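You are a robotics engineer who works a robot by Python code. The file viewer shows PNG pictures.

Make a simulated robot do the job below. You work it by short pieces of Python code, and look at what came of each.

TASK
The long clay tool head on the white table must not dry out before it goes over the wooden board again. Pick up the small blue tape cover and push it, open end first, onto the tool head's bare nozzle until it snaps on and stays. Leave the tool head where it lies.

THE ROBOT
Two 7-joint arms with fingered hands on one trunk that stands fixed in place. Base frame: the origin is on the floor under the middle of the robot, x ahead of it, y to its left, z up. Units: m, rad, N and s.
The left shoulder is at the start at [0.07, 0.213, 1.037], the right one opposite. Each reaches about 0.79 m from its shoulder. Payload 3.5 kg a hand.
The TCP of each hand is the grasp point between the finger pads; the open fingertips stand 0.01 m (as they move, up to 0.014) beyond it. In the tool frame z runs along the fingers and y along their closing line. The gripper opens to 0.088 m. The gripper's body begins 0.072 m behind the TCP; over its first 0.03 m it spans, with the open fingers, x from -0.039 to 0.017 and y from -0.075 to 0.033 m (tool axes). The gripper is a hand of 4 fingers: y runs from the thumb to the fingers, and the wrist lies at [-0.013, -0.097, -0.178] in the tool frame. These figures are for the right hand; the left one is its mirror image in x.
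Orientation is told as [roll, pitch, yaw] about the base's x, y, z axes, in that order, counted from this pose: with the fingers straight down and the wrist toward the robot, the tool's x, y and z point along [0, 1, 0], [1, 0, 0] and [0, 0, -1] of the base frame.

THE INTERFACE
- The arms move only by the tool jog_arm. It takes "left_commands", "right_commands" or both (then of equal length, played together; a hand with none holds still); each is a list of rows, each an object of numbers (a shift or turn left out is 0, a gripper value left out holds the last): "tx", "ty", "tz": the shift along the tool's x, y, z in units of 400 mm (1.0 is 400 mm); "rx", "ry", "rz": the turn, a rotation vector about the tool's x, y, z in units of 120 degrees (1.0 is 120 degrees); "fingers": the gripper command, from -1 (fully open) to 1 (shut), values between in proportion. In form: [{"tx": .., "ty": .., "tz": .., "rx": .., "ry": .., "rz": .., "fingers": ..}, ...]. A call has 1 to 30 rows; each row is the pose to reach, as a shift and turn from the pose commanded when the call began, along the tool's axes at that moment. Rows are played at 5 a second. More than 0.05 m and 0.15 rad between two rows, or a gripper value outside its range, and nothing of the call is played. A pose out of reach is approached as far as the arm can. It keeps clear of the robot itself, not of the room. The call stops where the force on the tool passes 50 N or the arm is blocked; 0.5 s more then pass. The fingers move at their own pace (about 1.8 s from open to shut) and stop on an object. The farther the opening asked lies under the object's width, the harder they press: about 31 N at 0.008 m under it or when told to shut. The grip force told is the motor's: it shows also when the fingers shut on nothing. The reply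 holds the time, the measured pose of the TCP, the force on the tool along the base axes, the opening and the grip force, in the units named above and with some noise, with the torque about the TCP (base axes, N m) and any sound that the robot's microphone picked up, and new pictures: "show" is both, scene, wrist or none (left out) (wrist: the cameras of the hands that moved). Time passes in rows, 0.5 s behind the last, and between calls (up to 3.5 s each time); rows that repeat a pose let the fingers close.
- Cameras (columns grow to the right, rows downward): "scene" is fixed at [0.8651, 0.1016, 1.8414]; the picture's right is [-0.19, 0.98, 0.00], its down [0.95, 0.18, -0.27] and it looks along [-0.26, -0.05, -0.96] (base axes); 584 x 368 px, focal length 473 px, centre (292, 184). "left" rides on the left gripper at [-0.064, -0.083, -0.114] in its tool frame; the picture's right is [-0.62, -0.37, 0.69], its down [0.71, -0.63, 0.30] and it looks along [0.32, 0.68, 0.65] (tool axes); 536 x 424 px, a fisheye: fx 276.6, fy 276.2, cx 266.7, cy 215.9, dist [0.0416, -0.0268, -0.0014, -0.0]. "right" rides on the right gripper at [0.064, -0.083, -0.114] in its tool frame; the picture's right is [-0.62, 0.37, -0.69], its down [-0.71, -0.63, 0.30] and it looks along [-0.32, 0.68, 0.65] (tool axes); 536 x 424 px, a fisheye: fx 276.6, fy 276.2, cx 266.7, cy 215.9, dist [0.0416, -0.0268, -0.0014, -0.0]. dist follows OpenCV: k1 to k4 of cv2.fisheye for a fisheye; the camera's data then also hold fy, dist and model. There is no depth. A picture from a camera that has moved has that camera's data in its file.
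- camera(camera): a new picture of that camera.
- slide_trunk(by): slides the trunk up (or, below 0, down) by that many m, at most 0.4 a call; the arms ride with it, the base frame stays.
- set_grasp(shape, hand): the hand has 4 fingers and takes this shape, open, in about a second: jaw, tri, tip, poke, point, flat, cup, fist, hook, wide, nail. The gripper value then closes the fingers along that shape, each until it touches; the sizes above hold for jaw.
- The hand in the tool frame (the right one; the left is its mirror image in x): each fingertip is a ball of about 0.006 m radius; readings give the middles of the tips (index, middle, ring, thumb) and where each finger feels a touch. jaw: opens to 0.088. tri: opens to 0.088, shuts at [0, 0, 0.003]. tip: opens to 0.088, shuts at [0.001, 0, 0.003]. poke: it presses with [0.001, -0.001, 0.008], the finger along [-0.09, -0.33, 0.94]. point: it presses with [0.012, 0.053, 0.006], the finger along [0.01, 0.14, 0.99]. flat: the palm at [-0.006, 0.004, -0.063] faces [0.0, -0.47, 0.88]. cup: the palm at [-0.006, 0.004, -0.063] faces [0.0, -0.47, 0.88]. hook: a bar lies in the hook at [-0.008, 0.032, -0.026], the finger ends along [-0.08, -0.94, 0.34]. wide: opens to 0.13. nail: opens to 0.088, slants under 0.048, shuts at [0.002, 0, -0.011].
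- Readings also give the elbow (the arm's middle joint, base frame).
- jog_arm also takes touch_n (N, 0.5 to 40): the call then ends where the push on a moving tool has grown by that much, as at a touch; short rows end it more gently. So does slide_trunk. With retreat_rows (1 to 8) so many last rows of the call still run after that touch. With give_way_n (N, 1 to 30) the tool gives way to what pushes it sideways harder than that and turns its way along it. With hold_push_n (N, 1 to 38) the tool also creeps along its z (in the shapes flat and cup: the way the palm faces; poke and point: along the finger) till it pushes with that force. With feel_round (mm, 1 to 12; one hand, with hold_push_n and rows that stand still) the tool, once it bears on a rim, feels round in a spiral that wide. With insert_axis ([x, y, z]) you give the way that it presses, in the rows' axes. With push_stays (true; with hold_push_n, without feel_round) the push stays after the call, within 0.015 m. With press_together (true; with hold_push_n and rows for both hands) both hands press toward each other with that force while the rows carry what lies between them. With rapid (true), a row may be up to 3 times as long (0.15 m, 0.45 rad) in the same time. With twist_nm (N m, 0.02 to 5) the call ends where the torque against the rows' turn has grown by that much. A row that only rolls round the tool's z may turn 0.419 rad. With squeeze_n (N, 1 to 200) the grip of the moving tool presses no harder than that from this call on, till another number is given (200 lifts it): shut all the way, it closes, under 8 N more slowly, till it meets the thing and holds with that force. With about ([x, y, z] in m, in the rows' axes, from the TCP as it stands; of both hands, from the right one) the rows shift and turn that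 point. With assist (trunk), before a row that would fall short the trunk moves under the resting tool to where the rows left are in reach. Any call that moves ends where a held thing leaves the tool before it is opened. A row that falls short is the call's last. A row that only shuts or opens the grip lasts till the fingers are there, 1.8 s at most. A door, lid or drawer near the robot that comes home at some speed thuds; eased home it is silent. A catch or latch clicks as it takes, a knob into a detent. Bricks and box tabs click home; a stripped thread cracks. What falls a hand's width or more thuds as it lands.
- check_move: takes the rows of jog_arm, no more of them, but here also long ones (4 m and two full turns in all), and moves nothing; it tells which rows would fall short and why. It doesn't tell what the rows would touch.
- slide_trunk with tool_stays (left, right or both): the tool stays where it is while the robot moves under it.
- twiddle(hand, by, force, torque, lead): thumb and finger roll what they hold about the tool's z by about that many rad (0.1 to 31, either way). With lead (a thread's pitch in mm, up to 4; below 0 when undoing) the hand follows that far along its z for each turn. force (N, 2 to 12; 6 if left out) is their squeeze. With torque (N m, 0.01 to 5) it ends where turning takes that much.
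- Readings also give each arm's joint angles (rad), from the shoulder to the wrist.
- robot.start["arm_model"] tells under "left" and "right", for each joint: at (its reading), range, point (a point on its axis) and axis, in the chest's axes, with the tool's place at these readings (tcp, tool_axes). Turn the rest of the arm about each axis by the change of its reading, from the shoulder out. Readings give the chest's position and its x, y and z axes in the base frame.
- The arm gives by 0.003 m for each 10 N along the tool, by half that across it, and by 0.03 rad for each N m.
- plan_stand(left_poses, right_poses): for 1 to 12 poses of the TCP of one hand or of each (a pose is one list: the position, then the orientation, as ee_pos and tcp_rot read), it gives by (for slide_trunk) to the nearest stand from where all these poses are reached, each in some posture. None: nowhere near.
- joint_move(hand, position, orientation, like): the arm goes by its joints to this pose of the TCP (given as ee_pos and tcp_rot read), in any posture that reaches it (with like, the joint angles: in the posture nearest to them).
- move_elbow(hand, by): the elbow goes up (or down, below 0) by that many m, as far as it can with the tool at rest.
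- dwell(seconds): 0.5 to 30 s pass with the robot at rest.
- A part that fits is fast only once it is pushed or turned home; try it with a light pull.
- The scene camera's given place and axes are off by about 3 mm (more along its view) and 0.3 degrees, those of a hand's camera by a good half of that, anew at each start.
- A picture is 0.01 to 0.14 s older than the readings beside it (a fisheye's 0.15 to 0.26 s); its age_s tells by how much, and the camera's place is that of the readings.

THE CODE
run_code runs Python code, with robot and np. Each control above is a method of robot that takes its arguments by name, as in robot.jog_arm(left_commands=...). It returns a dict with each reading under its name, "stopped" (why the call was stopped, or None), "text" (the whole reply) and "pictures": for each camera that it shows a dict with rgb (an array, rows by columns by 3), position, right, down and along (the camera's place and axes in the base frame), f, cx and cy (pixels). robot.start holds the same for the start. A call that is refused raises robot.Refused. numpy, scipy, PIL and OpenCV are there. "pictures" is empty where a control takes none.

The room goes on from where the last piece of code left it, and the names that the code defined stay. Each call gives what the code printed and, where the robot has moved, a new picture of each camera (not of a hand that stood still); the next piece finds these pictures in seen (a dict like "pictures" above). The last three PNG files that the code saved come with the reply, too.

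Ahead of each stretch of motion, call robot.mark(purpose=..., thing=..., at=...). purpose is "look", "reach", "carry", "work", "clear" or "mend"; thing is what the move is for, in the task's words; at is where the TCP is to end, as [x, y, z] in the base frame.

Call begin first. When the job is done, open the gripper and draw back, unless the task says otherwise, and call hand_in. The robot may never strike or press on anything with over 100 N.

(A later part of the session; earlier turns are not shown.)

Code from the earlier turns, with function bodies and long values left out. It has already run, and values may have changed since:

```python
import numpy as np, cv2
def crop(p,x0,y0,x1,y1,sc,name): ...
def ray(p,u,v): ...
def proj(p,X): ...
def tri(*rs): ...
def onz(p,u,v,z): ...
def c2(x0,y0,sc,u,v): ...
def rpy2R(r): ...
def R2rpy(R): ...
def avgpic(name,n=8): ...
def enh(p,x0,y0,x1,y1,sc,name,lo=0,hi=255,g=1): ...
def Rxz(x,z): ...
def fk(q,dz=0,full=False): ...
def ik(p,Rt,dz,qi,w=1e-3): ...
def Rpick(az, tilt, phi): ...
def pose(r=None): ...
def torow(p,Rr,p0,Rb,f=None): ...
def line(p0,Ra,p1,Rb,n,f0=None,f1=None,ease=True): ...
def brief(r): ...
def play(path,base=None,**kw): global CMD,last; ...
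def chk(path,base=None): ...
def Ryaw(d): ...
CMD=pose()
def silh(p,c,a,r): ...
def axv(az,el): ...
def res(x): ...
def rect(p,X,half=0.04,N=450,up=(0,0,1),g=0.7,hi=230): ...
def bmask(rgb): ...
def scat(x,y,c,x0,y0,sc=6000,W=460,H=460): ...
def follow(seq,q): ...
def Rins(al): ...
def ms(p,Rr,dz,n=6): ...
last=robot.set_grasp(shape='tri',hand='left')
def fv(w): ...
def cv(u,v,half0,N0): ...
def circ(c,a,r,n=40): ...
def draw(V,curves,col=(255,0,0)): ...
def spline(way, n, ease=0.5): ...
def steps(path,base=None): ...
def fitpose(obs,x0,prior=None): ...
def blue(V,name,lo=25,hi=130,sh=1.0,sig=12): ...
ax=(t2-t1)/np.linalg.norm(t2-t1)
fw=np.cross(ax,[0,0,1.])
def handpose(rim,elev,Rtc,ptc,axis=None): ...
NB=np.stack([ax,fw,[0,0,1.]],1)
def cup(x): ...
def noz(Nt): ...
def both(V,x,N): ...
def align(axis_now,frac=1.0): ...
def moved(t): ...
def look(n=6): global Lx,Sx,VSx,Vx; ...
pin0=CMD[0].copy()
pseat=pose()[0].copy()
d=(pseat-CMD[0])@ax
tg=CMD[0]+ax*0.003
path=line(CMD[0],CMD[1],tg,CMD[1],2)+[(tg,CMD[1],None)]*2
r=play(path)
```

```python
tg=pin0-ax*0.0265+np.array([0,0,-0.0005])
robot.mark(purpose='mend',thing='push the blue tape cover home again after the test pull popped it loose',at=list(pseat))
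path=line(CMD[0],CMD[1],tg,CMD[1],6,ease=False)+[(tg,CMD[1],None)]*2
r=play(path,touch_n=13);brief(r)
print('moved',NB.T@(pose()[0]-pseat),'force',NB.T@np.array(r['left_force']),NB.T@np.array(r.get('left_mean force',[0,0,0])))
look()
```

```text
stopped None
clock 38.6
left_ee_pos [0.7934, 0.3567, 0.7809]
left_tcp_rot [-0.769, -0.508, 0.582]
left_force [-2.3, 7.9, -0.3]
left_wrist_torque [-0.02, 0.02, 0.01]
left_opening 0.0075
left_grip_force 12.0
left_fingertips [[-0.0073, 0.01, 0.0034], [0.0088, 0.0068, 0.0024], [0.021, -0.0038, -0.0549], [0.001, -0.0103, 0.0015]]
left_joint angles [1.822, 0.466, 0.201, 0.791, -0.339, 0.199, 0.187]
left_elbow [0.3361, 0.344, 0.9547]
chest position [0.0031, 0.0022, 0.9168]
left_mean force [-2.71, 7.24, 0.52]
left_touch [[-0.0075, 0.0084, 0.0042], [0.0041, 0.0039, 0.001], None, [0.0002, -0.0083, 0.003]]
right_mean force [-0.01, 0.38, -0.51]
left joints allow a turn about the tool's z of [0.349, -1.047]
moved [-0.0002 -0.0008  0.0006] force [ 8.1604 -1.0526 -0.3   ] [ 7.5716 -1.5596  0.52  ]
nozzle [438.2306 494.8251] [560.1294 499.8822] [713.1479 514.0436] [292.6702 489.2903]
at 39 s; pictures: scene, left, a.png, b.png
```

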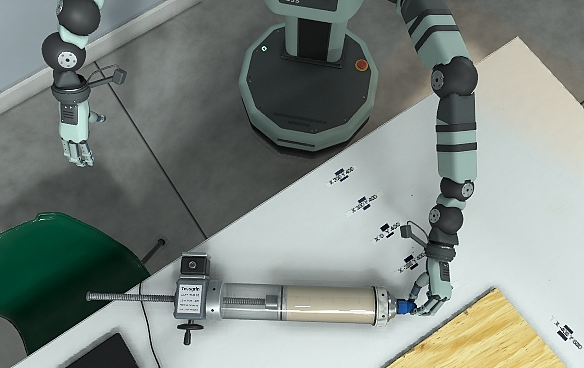

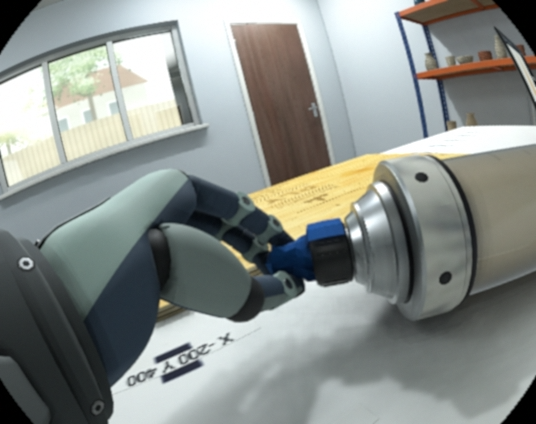

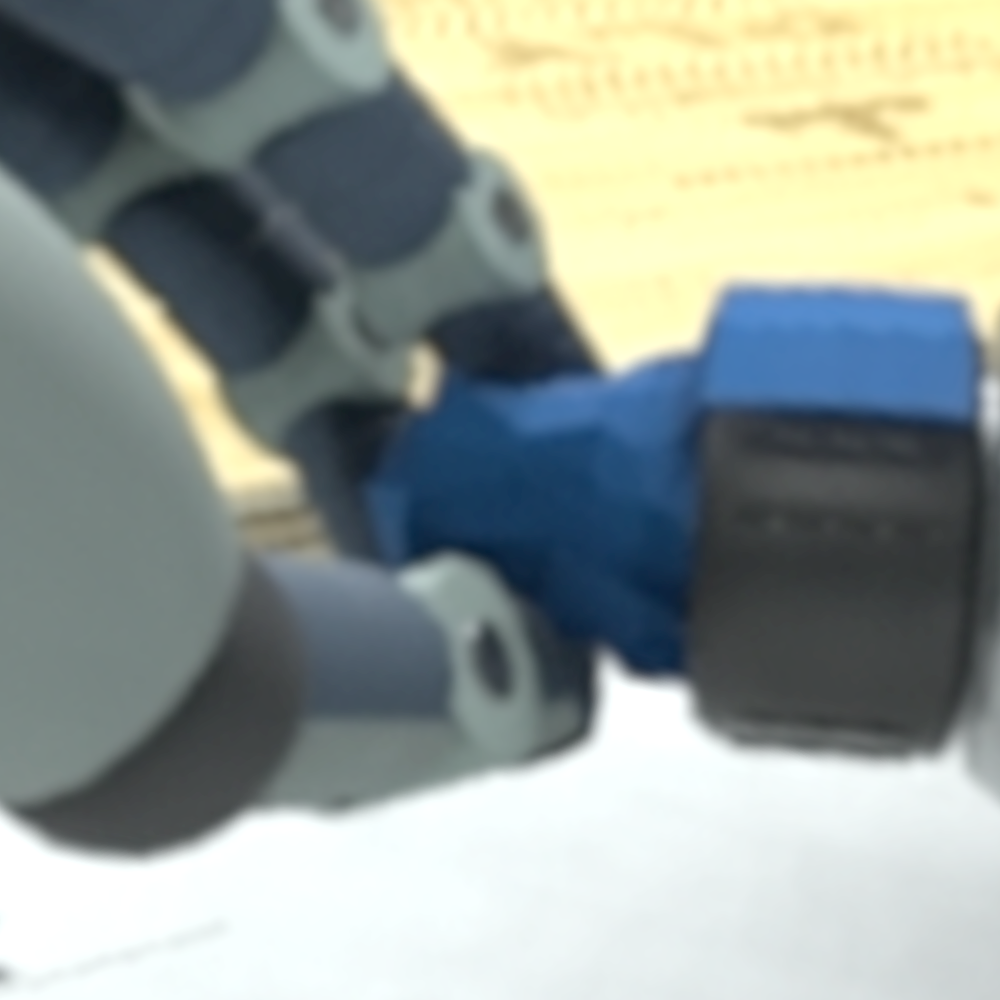

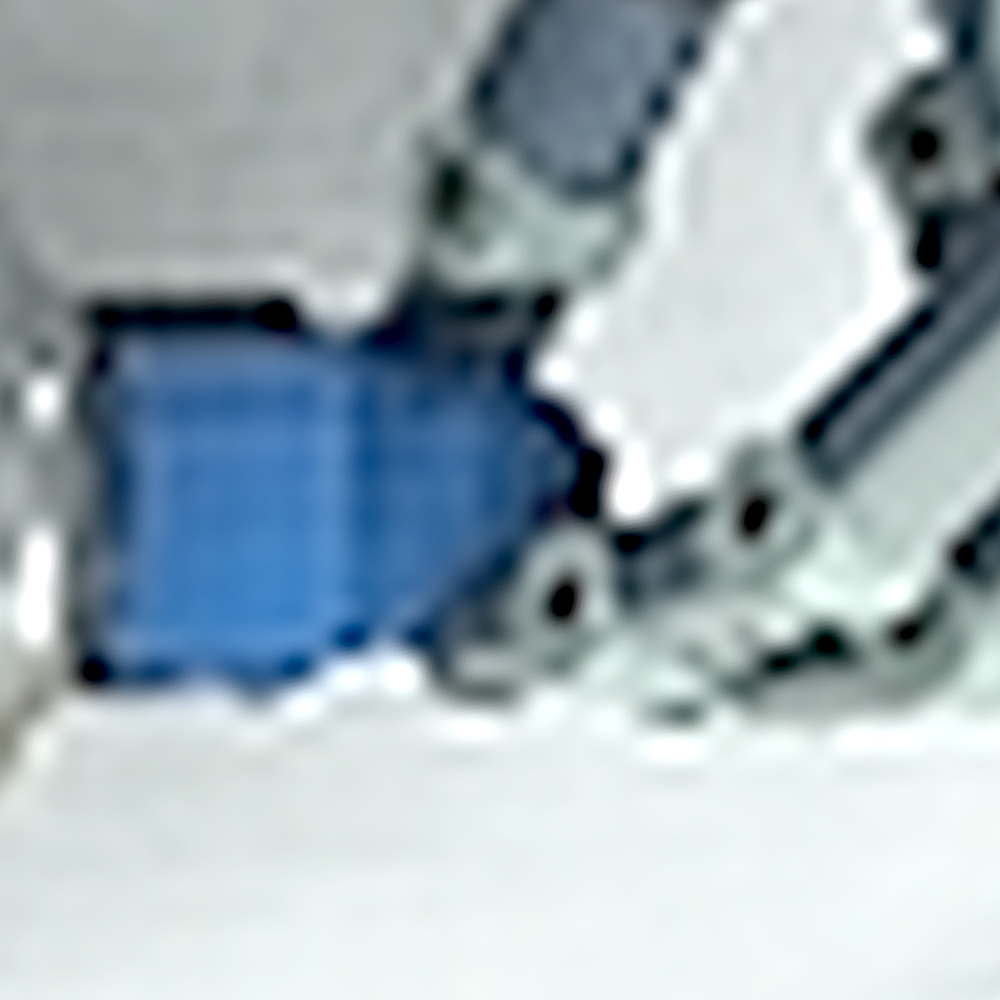

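```python
print(last['text'][-300:])
tg=pin0-ax*0.004
robot.mark(purpose='mend',thing='draw the blue tape cover back for a fresh push, as it did not snap',at=list(tg))
path=line(CMD[0],CMD[1],tg,CMD[1],6)
r=play(path);brief(r)
print('moved',NB.T@(pose()[0]-pseat),'force',NB.T@np.array(r['left_force']))
look()
```

```text
.288, 0.86, -0.487, -0.906]
right_elbow: [0.2172, -0.3777, 1.1124]
left joints allow a turn about the tool's z of: [0.349, -1.047]
trunk travel left (down, up): [-0.48, 0.36]
chest position: [0.0031, 0.0022, 0.9168]
chest axes: [[1.0, 0.0005, -0.0033], [-0.0005, 1.0, -0.0013], [0.0033, 0.0013, 1.0]]
stopped None
clock 40.3
left_ee_pos [0.7928, 0.371, 0.7805]
left_tcp_rot [-0.768, -0.505, 0.575]
left_force [-0.1, 0.0, -0.4]
left_wrist_torque [0.04, -0.02, -0.03]
left_opening 0.0074
left_grip_force 12.2
left_fingertips [[-0.0077, 0.0101, 0.0029], [0.0088, 0.0068, 0.0024], [0.021, -0.0038, -0.0549], [0.0003, -0.0118, 0.0026]]
left_joint angles [1.791, 0.49, 0.197, 0.726, -0.375, 0.152, 0.195]
left_elbow [0.3298, 0.3469, 0.9452]
chest position [0.0045, 0.0003, 0.917]
left_touch [[-0.0083, 0.0074, 0.004], [0.0041, 0.0042, -0.0001], None, [-0.0011, -0.0095, 0.0033]]
left joints allow a turn about the tool's z of [0.175, -1.047]
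moved [0.014  0.0008 0.0002] force [ 0.0154 -0.0988 -0.4   ]
nozzle [437.1823 498.0312] [560.1294 499.8822] [714.6564 502.8823] [292.6702 489.2903]
at 40 s; pictures: scene, left, a.png, b.png
```

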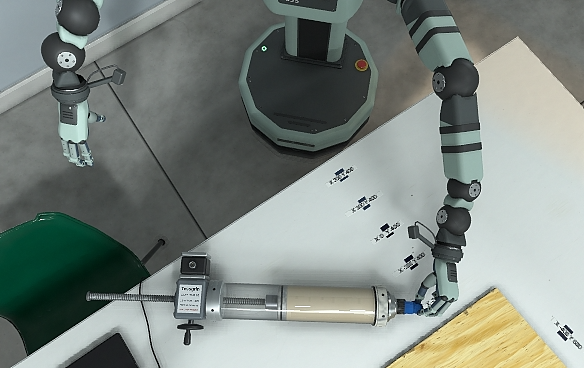

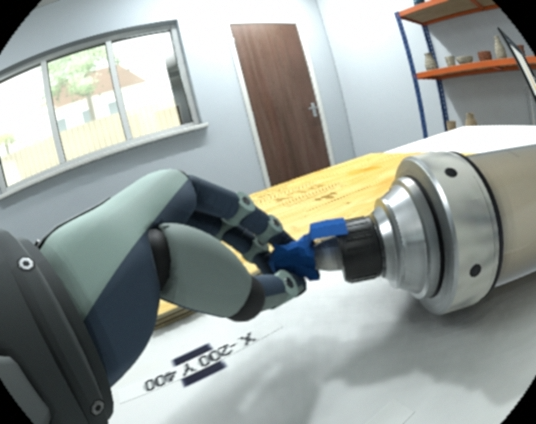

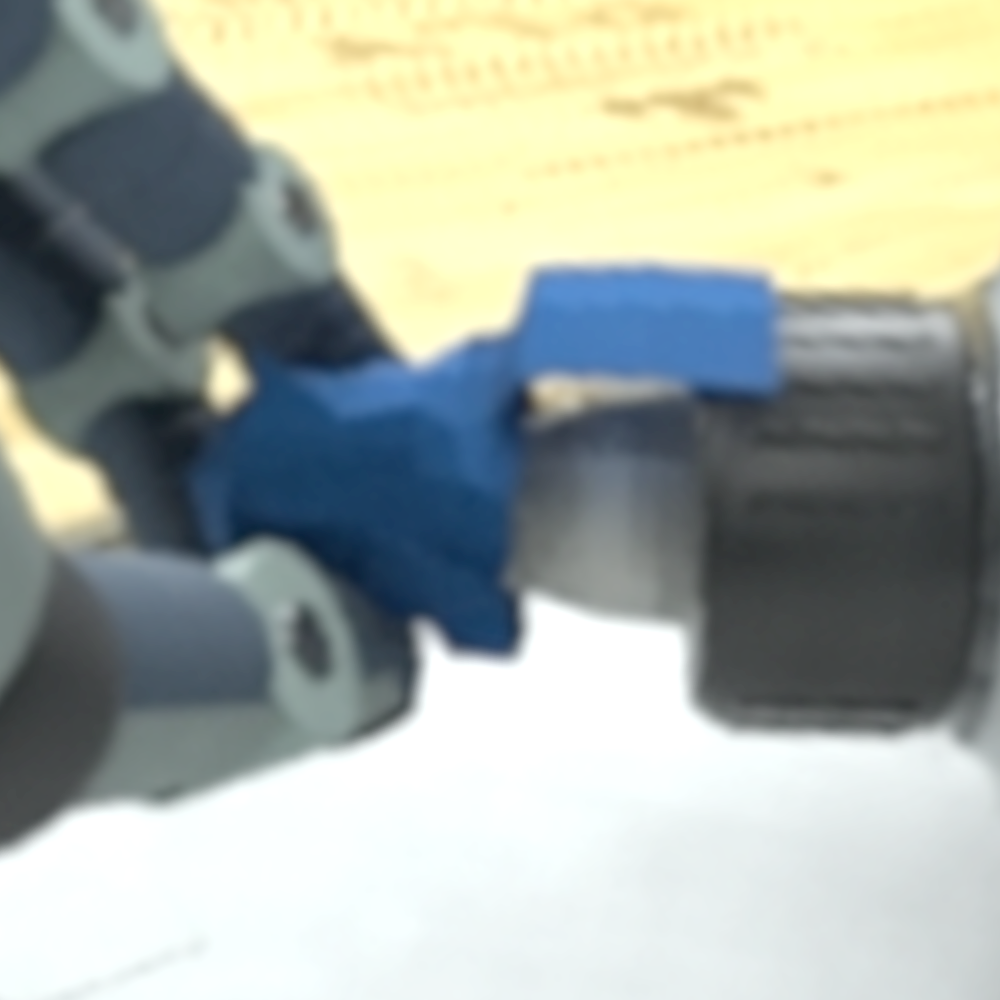

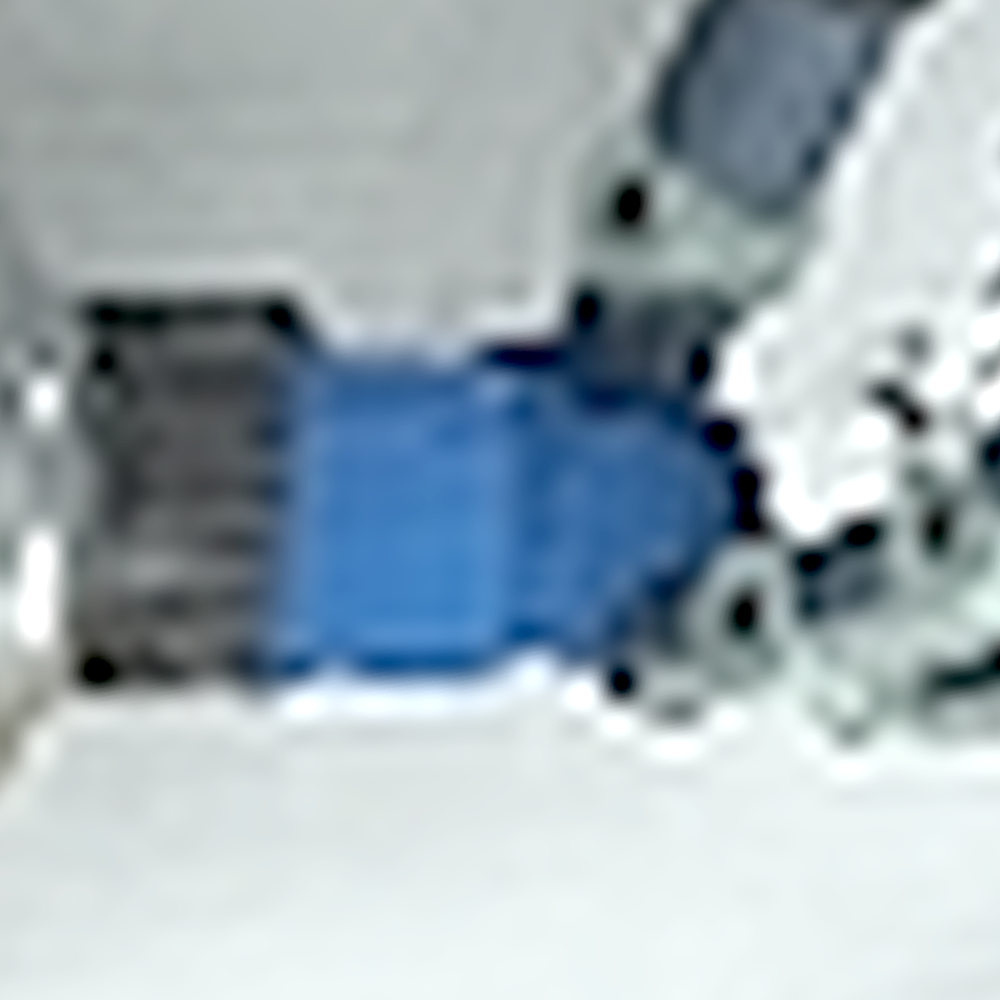

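```python
tg=pin0-ax*0.025-fw*0.0007
robot.mark(purpose='work',thing='push the blue tape cover onto the nozzle till it snaps',at=list(pseat))
path=line(CMD[0],CMD[1],tg,CMD[1],10,ease=False)
r=play(path,touch_n=11);brief(r)
print('moved',NB.T@(pose()[0]-pseat),'force',NB.T@np.array(r['left_force']))
look()
```

```text
stopped None
clock 42.6
left_ee_pos [0.7937, 0.3567, 0.7807]
left_tcp_rot [-0.768, -0.509, 0.581]
left_force [-0.5, 8.5, 0.6]
left_wrist_torque [-0.07, 0.0, 0.04]
left_opening 0.0074
left_grip_force 12.2
left_fingertips [[-0.0065, 0.0096, 0.0026], [0.0088, 0.0068, 0.0024], [0.021, -0.0038, -0.0549], [0.0011, -0.011, 0.0022]]
left_joint angles [1.824, 0.468, 0.199, 0.794, -0.342, 0.201, 0.187]
left_elbow [0.3316, 0.3383, 0.955]
chest position [0.003, -0.0003, 0.9163]
left_touch [[-0.0071, 0.0081, 0.004], [0.005, 0.0036, 0.0012], None, [0.0005, -0.0075, 0.0028]]
left joints allow a turn about the tool's z of [0.349, -1.047]
heard snap
moved [-0.0002 -0.0005  0.0004] force [8.4753 0.8184 0.6   ]
nozzle [438.0212 495.2904] [560.1294 499.8822] [713.5531 512.3958] [292.6702 489.2903]
at 43 s; pictures: scene, left, a.png, b.png
```

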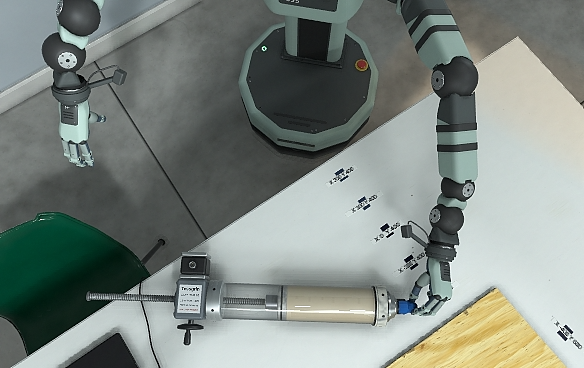

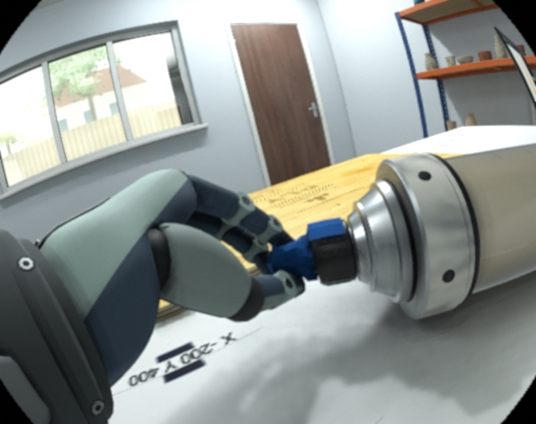

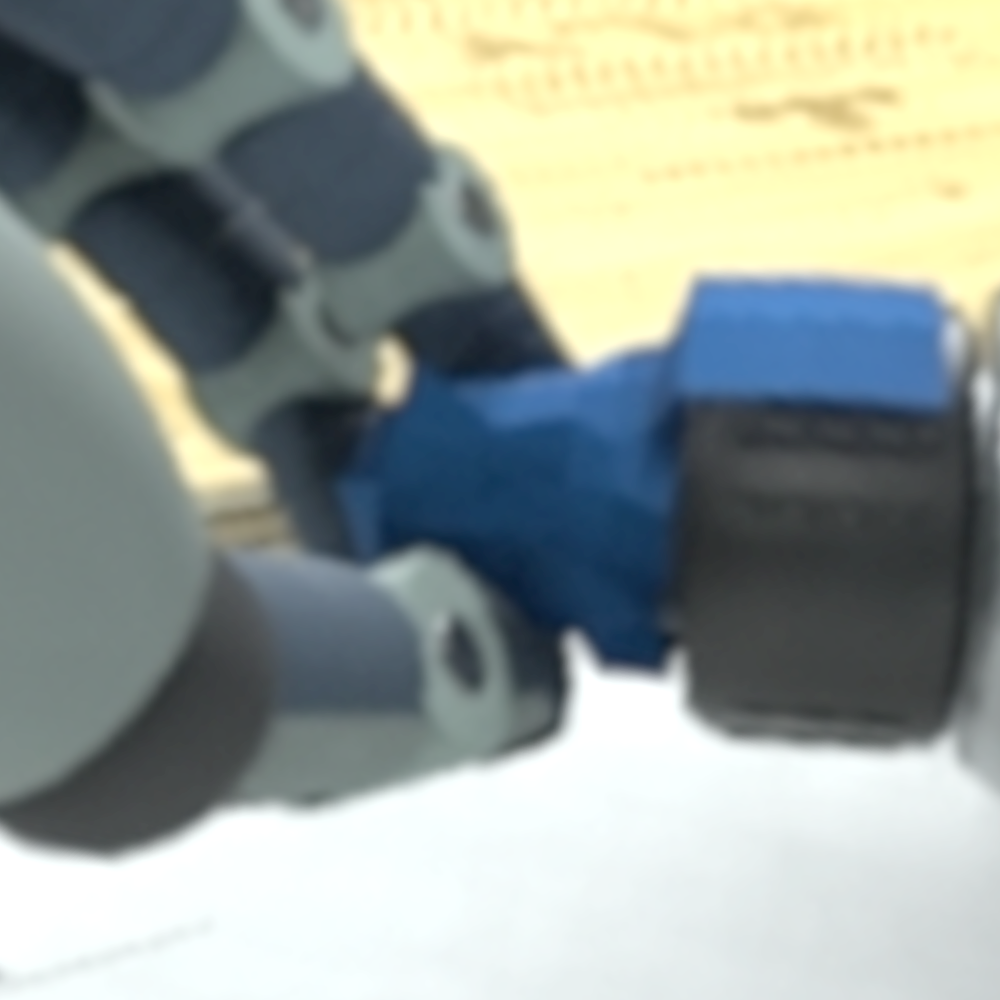

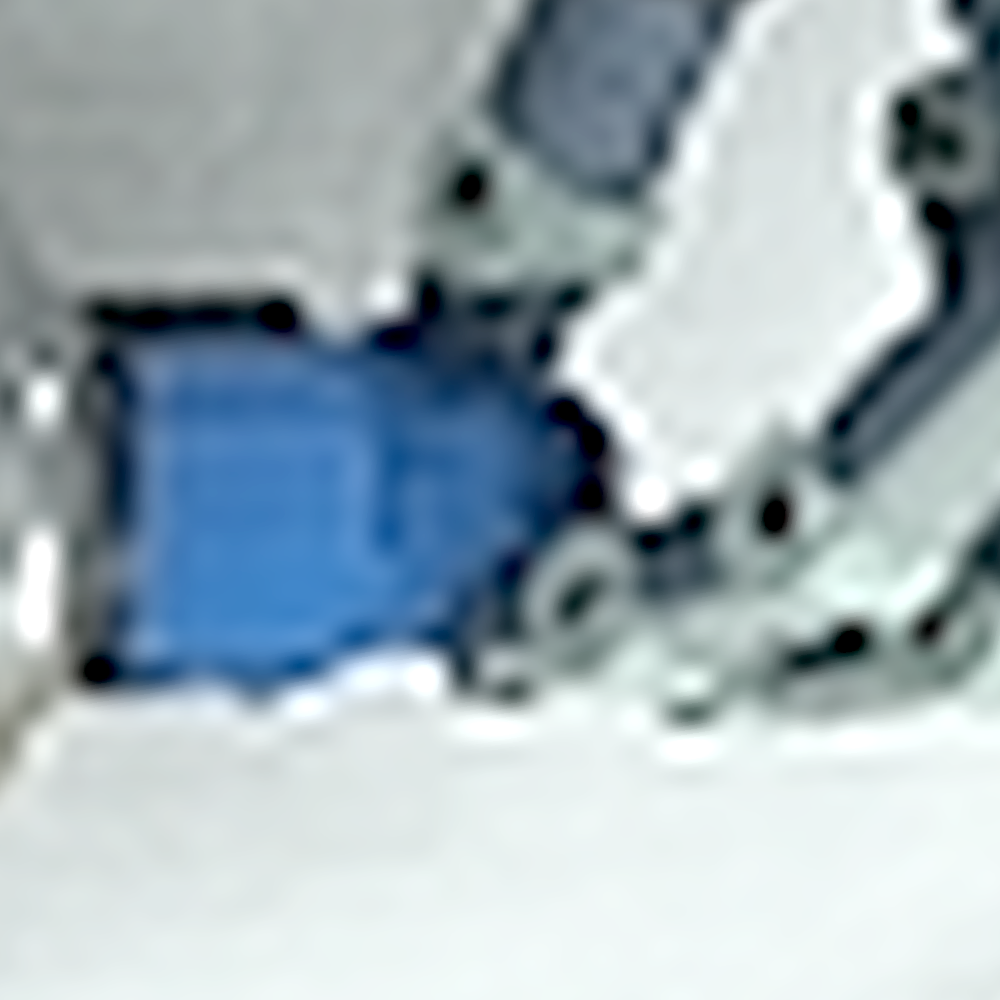

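```python
Rr=CMD[1];pe=CMD[0]+ax*0.006
pend=np.array([0.69,0.42,0.87])
robot.mark(purpose='clear',thing='blue tape cover',at=list(pend))
path=[(CMD[0]+ax*0.003,Rr,None),(pe,Rr,None),(pe,Rr,fv(0.016)),(pe+ax*0.001,Rr,fv(0.026)),(pe+ax*0.001,Rr,fv(0.036)),(pe+ax*0.001,Rr,fv(0.044)),(pe+ax*0.001,Rr,fv(0.046))]
r=play(path);brief(r)
if not r['stopped'] and not r.get('heard') and r['left_opening']>0.038:
    pe=CMD[0]
    way=[(0,pe,Rr,fv(0.046)),(0.3,pe+ax*0.024-fw*0.008+[0,0,0.006],Rr,fv(0.048)),(0.6,pe+ax*0.04-fw*0.04+[0,0,0.04],Rr,fv(0.064)),(1,pend,Rr,-1)]
    path=spline(way,10,0.4);t=chk(path);print(steps(path),t)
    if t.startswith('every row'): brief(play(path))
look()
```

```text
stopped None
clock 46.0
left_ee_pos [0.7935, 0.3571, 0.7798]
left_tcp_rot [-0.769, -0.504, 0.574]
left_force [0.0, 0.5, 0.0]
left_wrist_torque [-0.04, 0.01, -0.01]
left_opening 0.0452
left_grip_force 0.0
left_fingertips [[-0.008, 0.029, 0.0024], [0.0064, 0.0295, 0.0028], [0.0213, -0.006, -0.0458], [-0.0002, -0.0304, 0.003]]
left_joint angles [1.817, 0.473, 0.197, 0.784, -0.354, 0.19, 0.187]
left_elbow [0.3339, 0.3435, 0.953]
chest position [0.0031, 0.0, 0.9175]
left_mean force [0.05, -0.25, 0.11]
right_mean force [-0.06, 0.22, -0.14]
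left joints allow a turn about the tool's z of [0.175, -1.047]
[np.float64(0.023035119211198166), 1.5367666106428232e-16] every row is in reach
left fingertips at the last pose, as now bent (base frame): [[0.715, 0.427, 0.887], [0.713, 0.438, 0.878], [0.653, 0.452, 0.884], [0.67, 0.405, 0.854]]
stopped None
clock 48.6
left_ee_pos [0.6927, 0.4205, 0.8702]
left_tcp_rot [-0.768, -0.504, 0.575]
left_force [0.1, -0.2, 0.1]
left_wrist_torque [-0.04, 0.0, -0.01]
left_opening 0.0819
left_grip_force 0.0
left_fingertips [[-0.0071, 0.047, 0.003], [0.0076, 0.05, 0.0033], [0.0213, -0.006, -0.0458], [0.0012, -0.05, 0.0013]]
left_joint angles [2.389, 0.696, -0.077, 1.353, -0.438, 0.19, -0.017]
left_elbow [0.2481, 0.4025, 1.0636]
chest position [0.0029, 0.0003, 0.9175]
left joints allow a turn about the tool's z of [0.698, -1.92]
nozzle [438.5931 507.8291] [560.1294 499.8822] [707.1695 470.9348] [292.6702 489.2903]
at 51 s; pictures: scene, left, a.png, b.png
```

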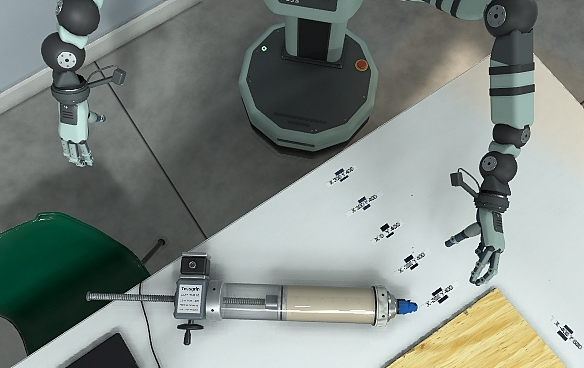

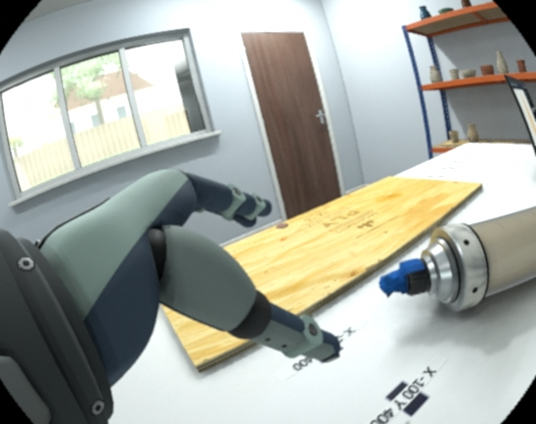

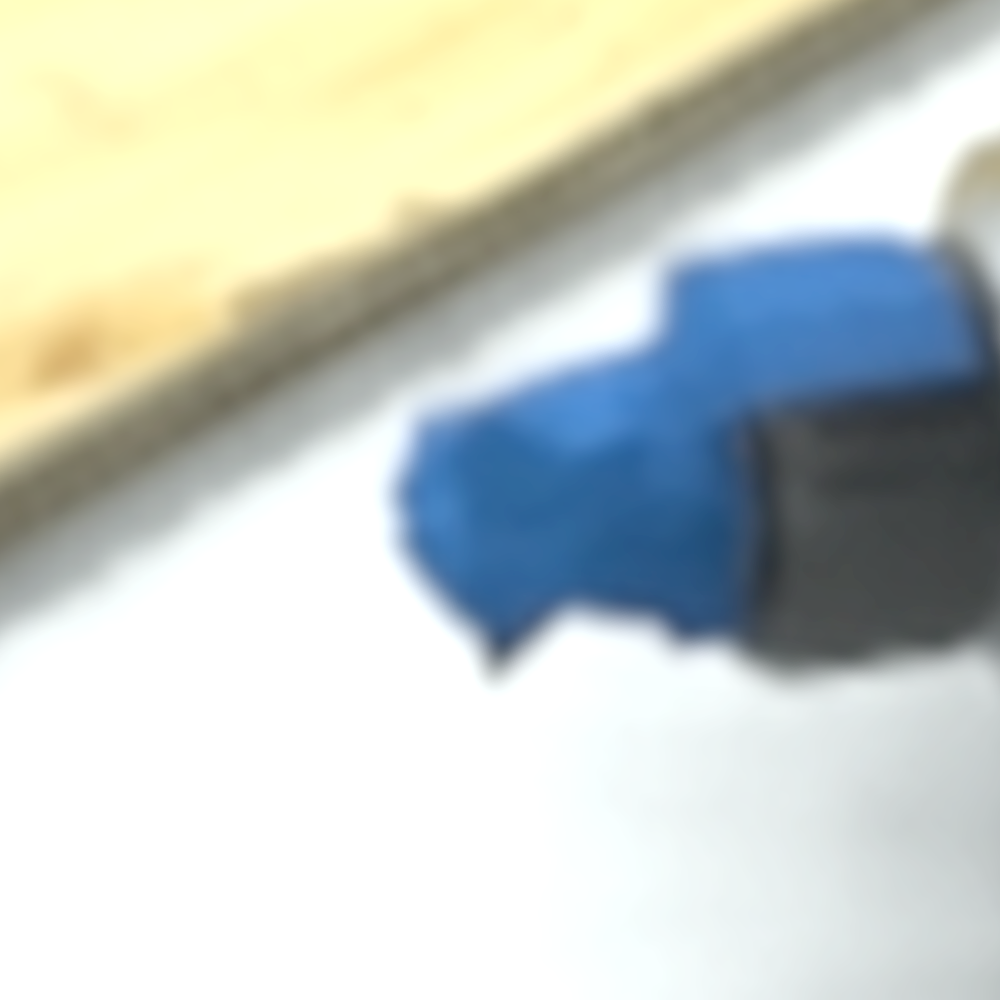

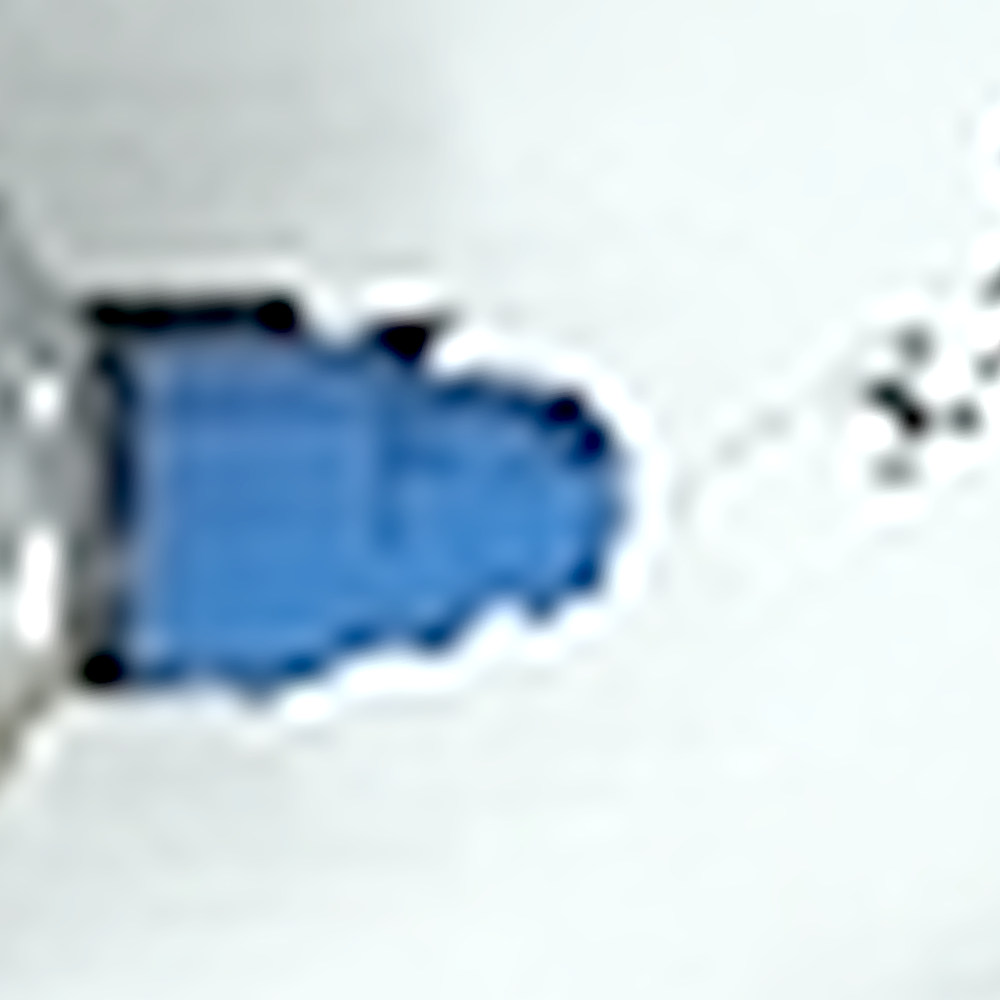

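Request:
hand_in()

```text
Handed in.
```

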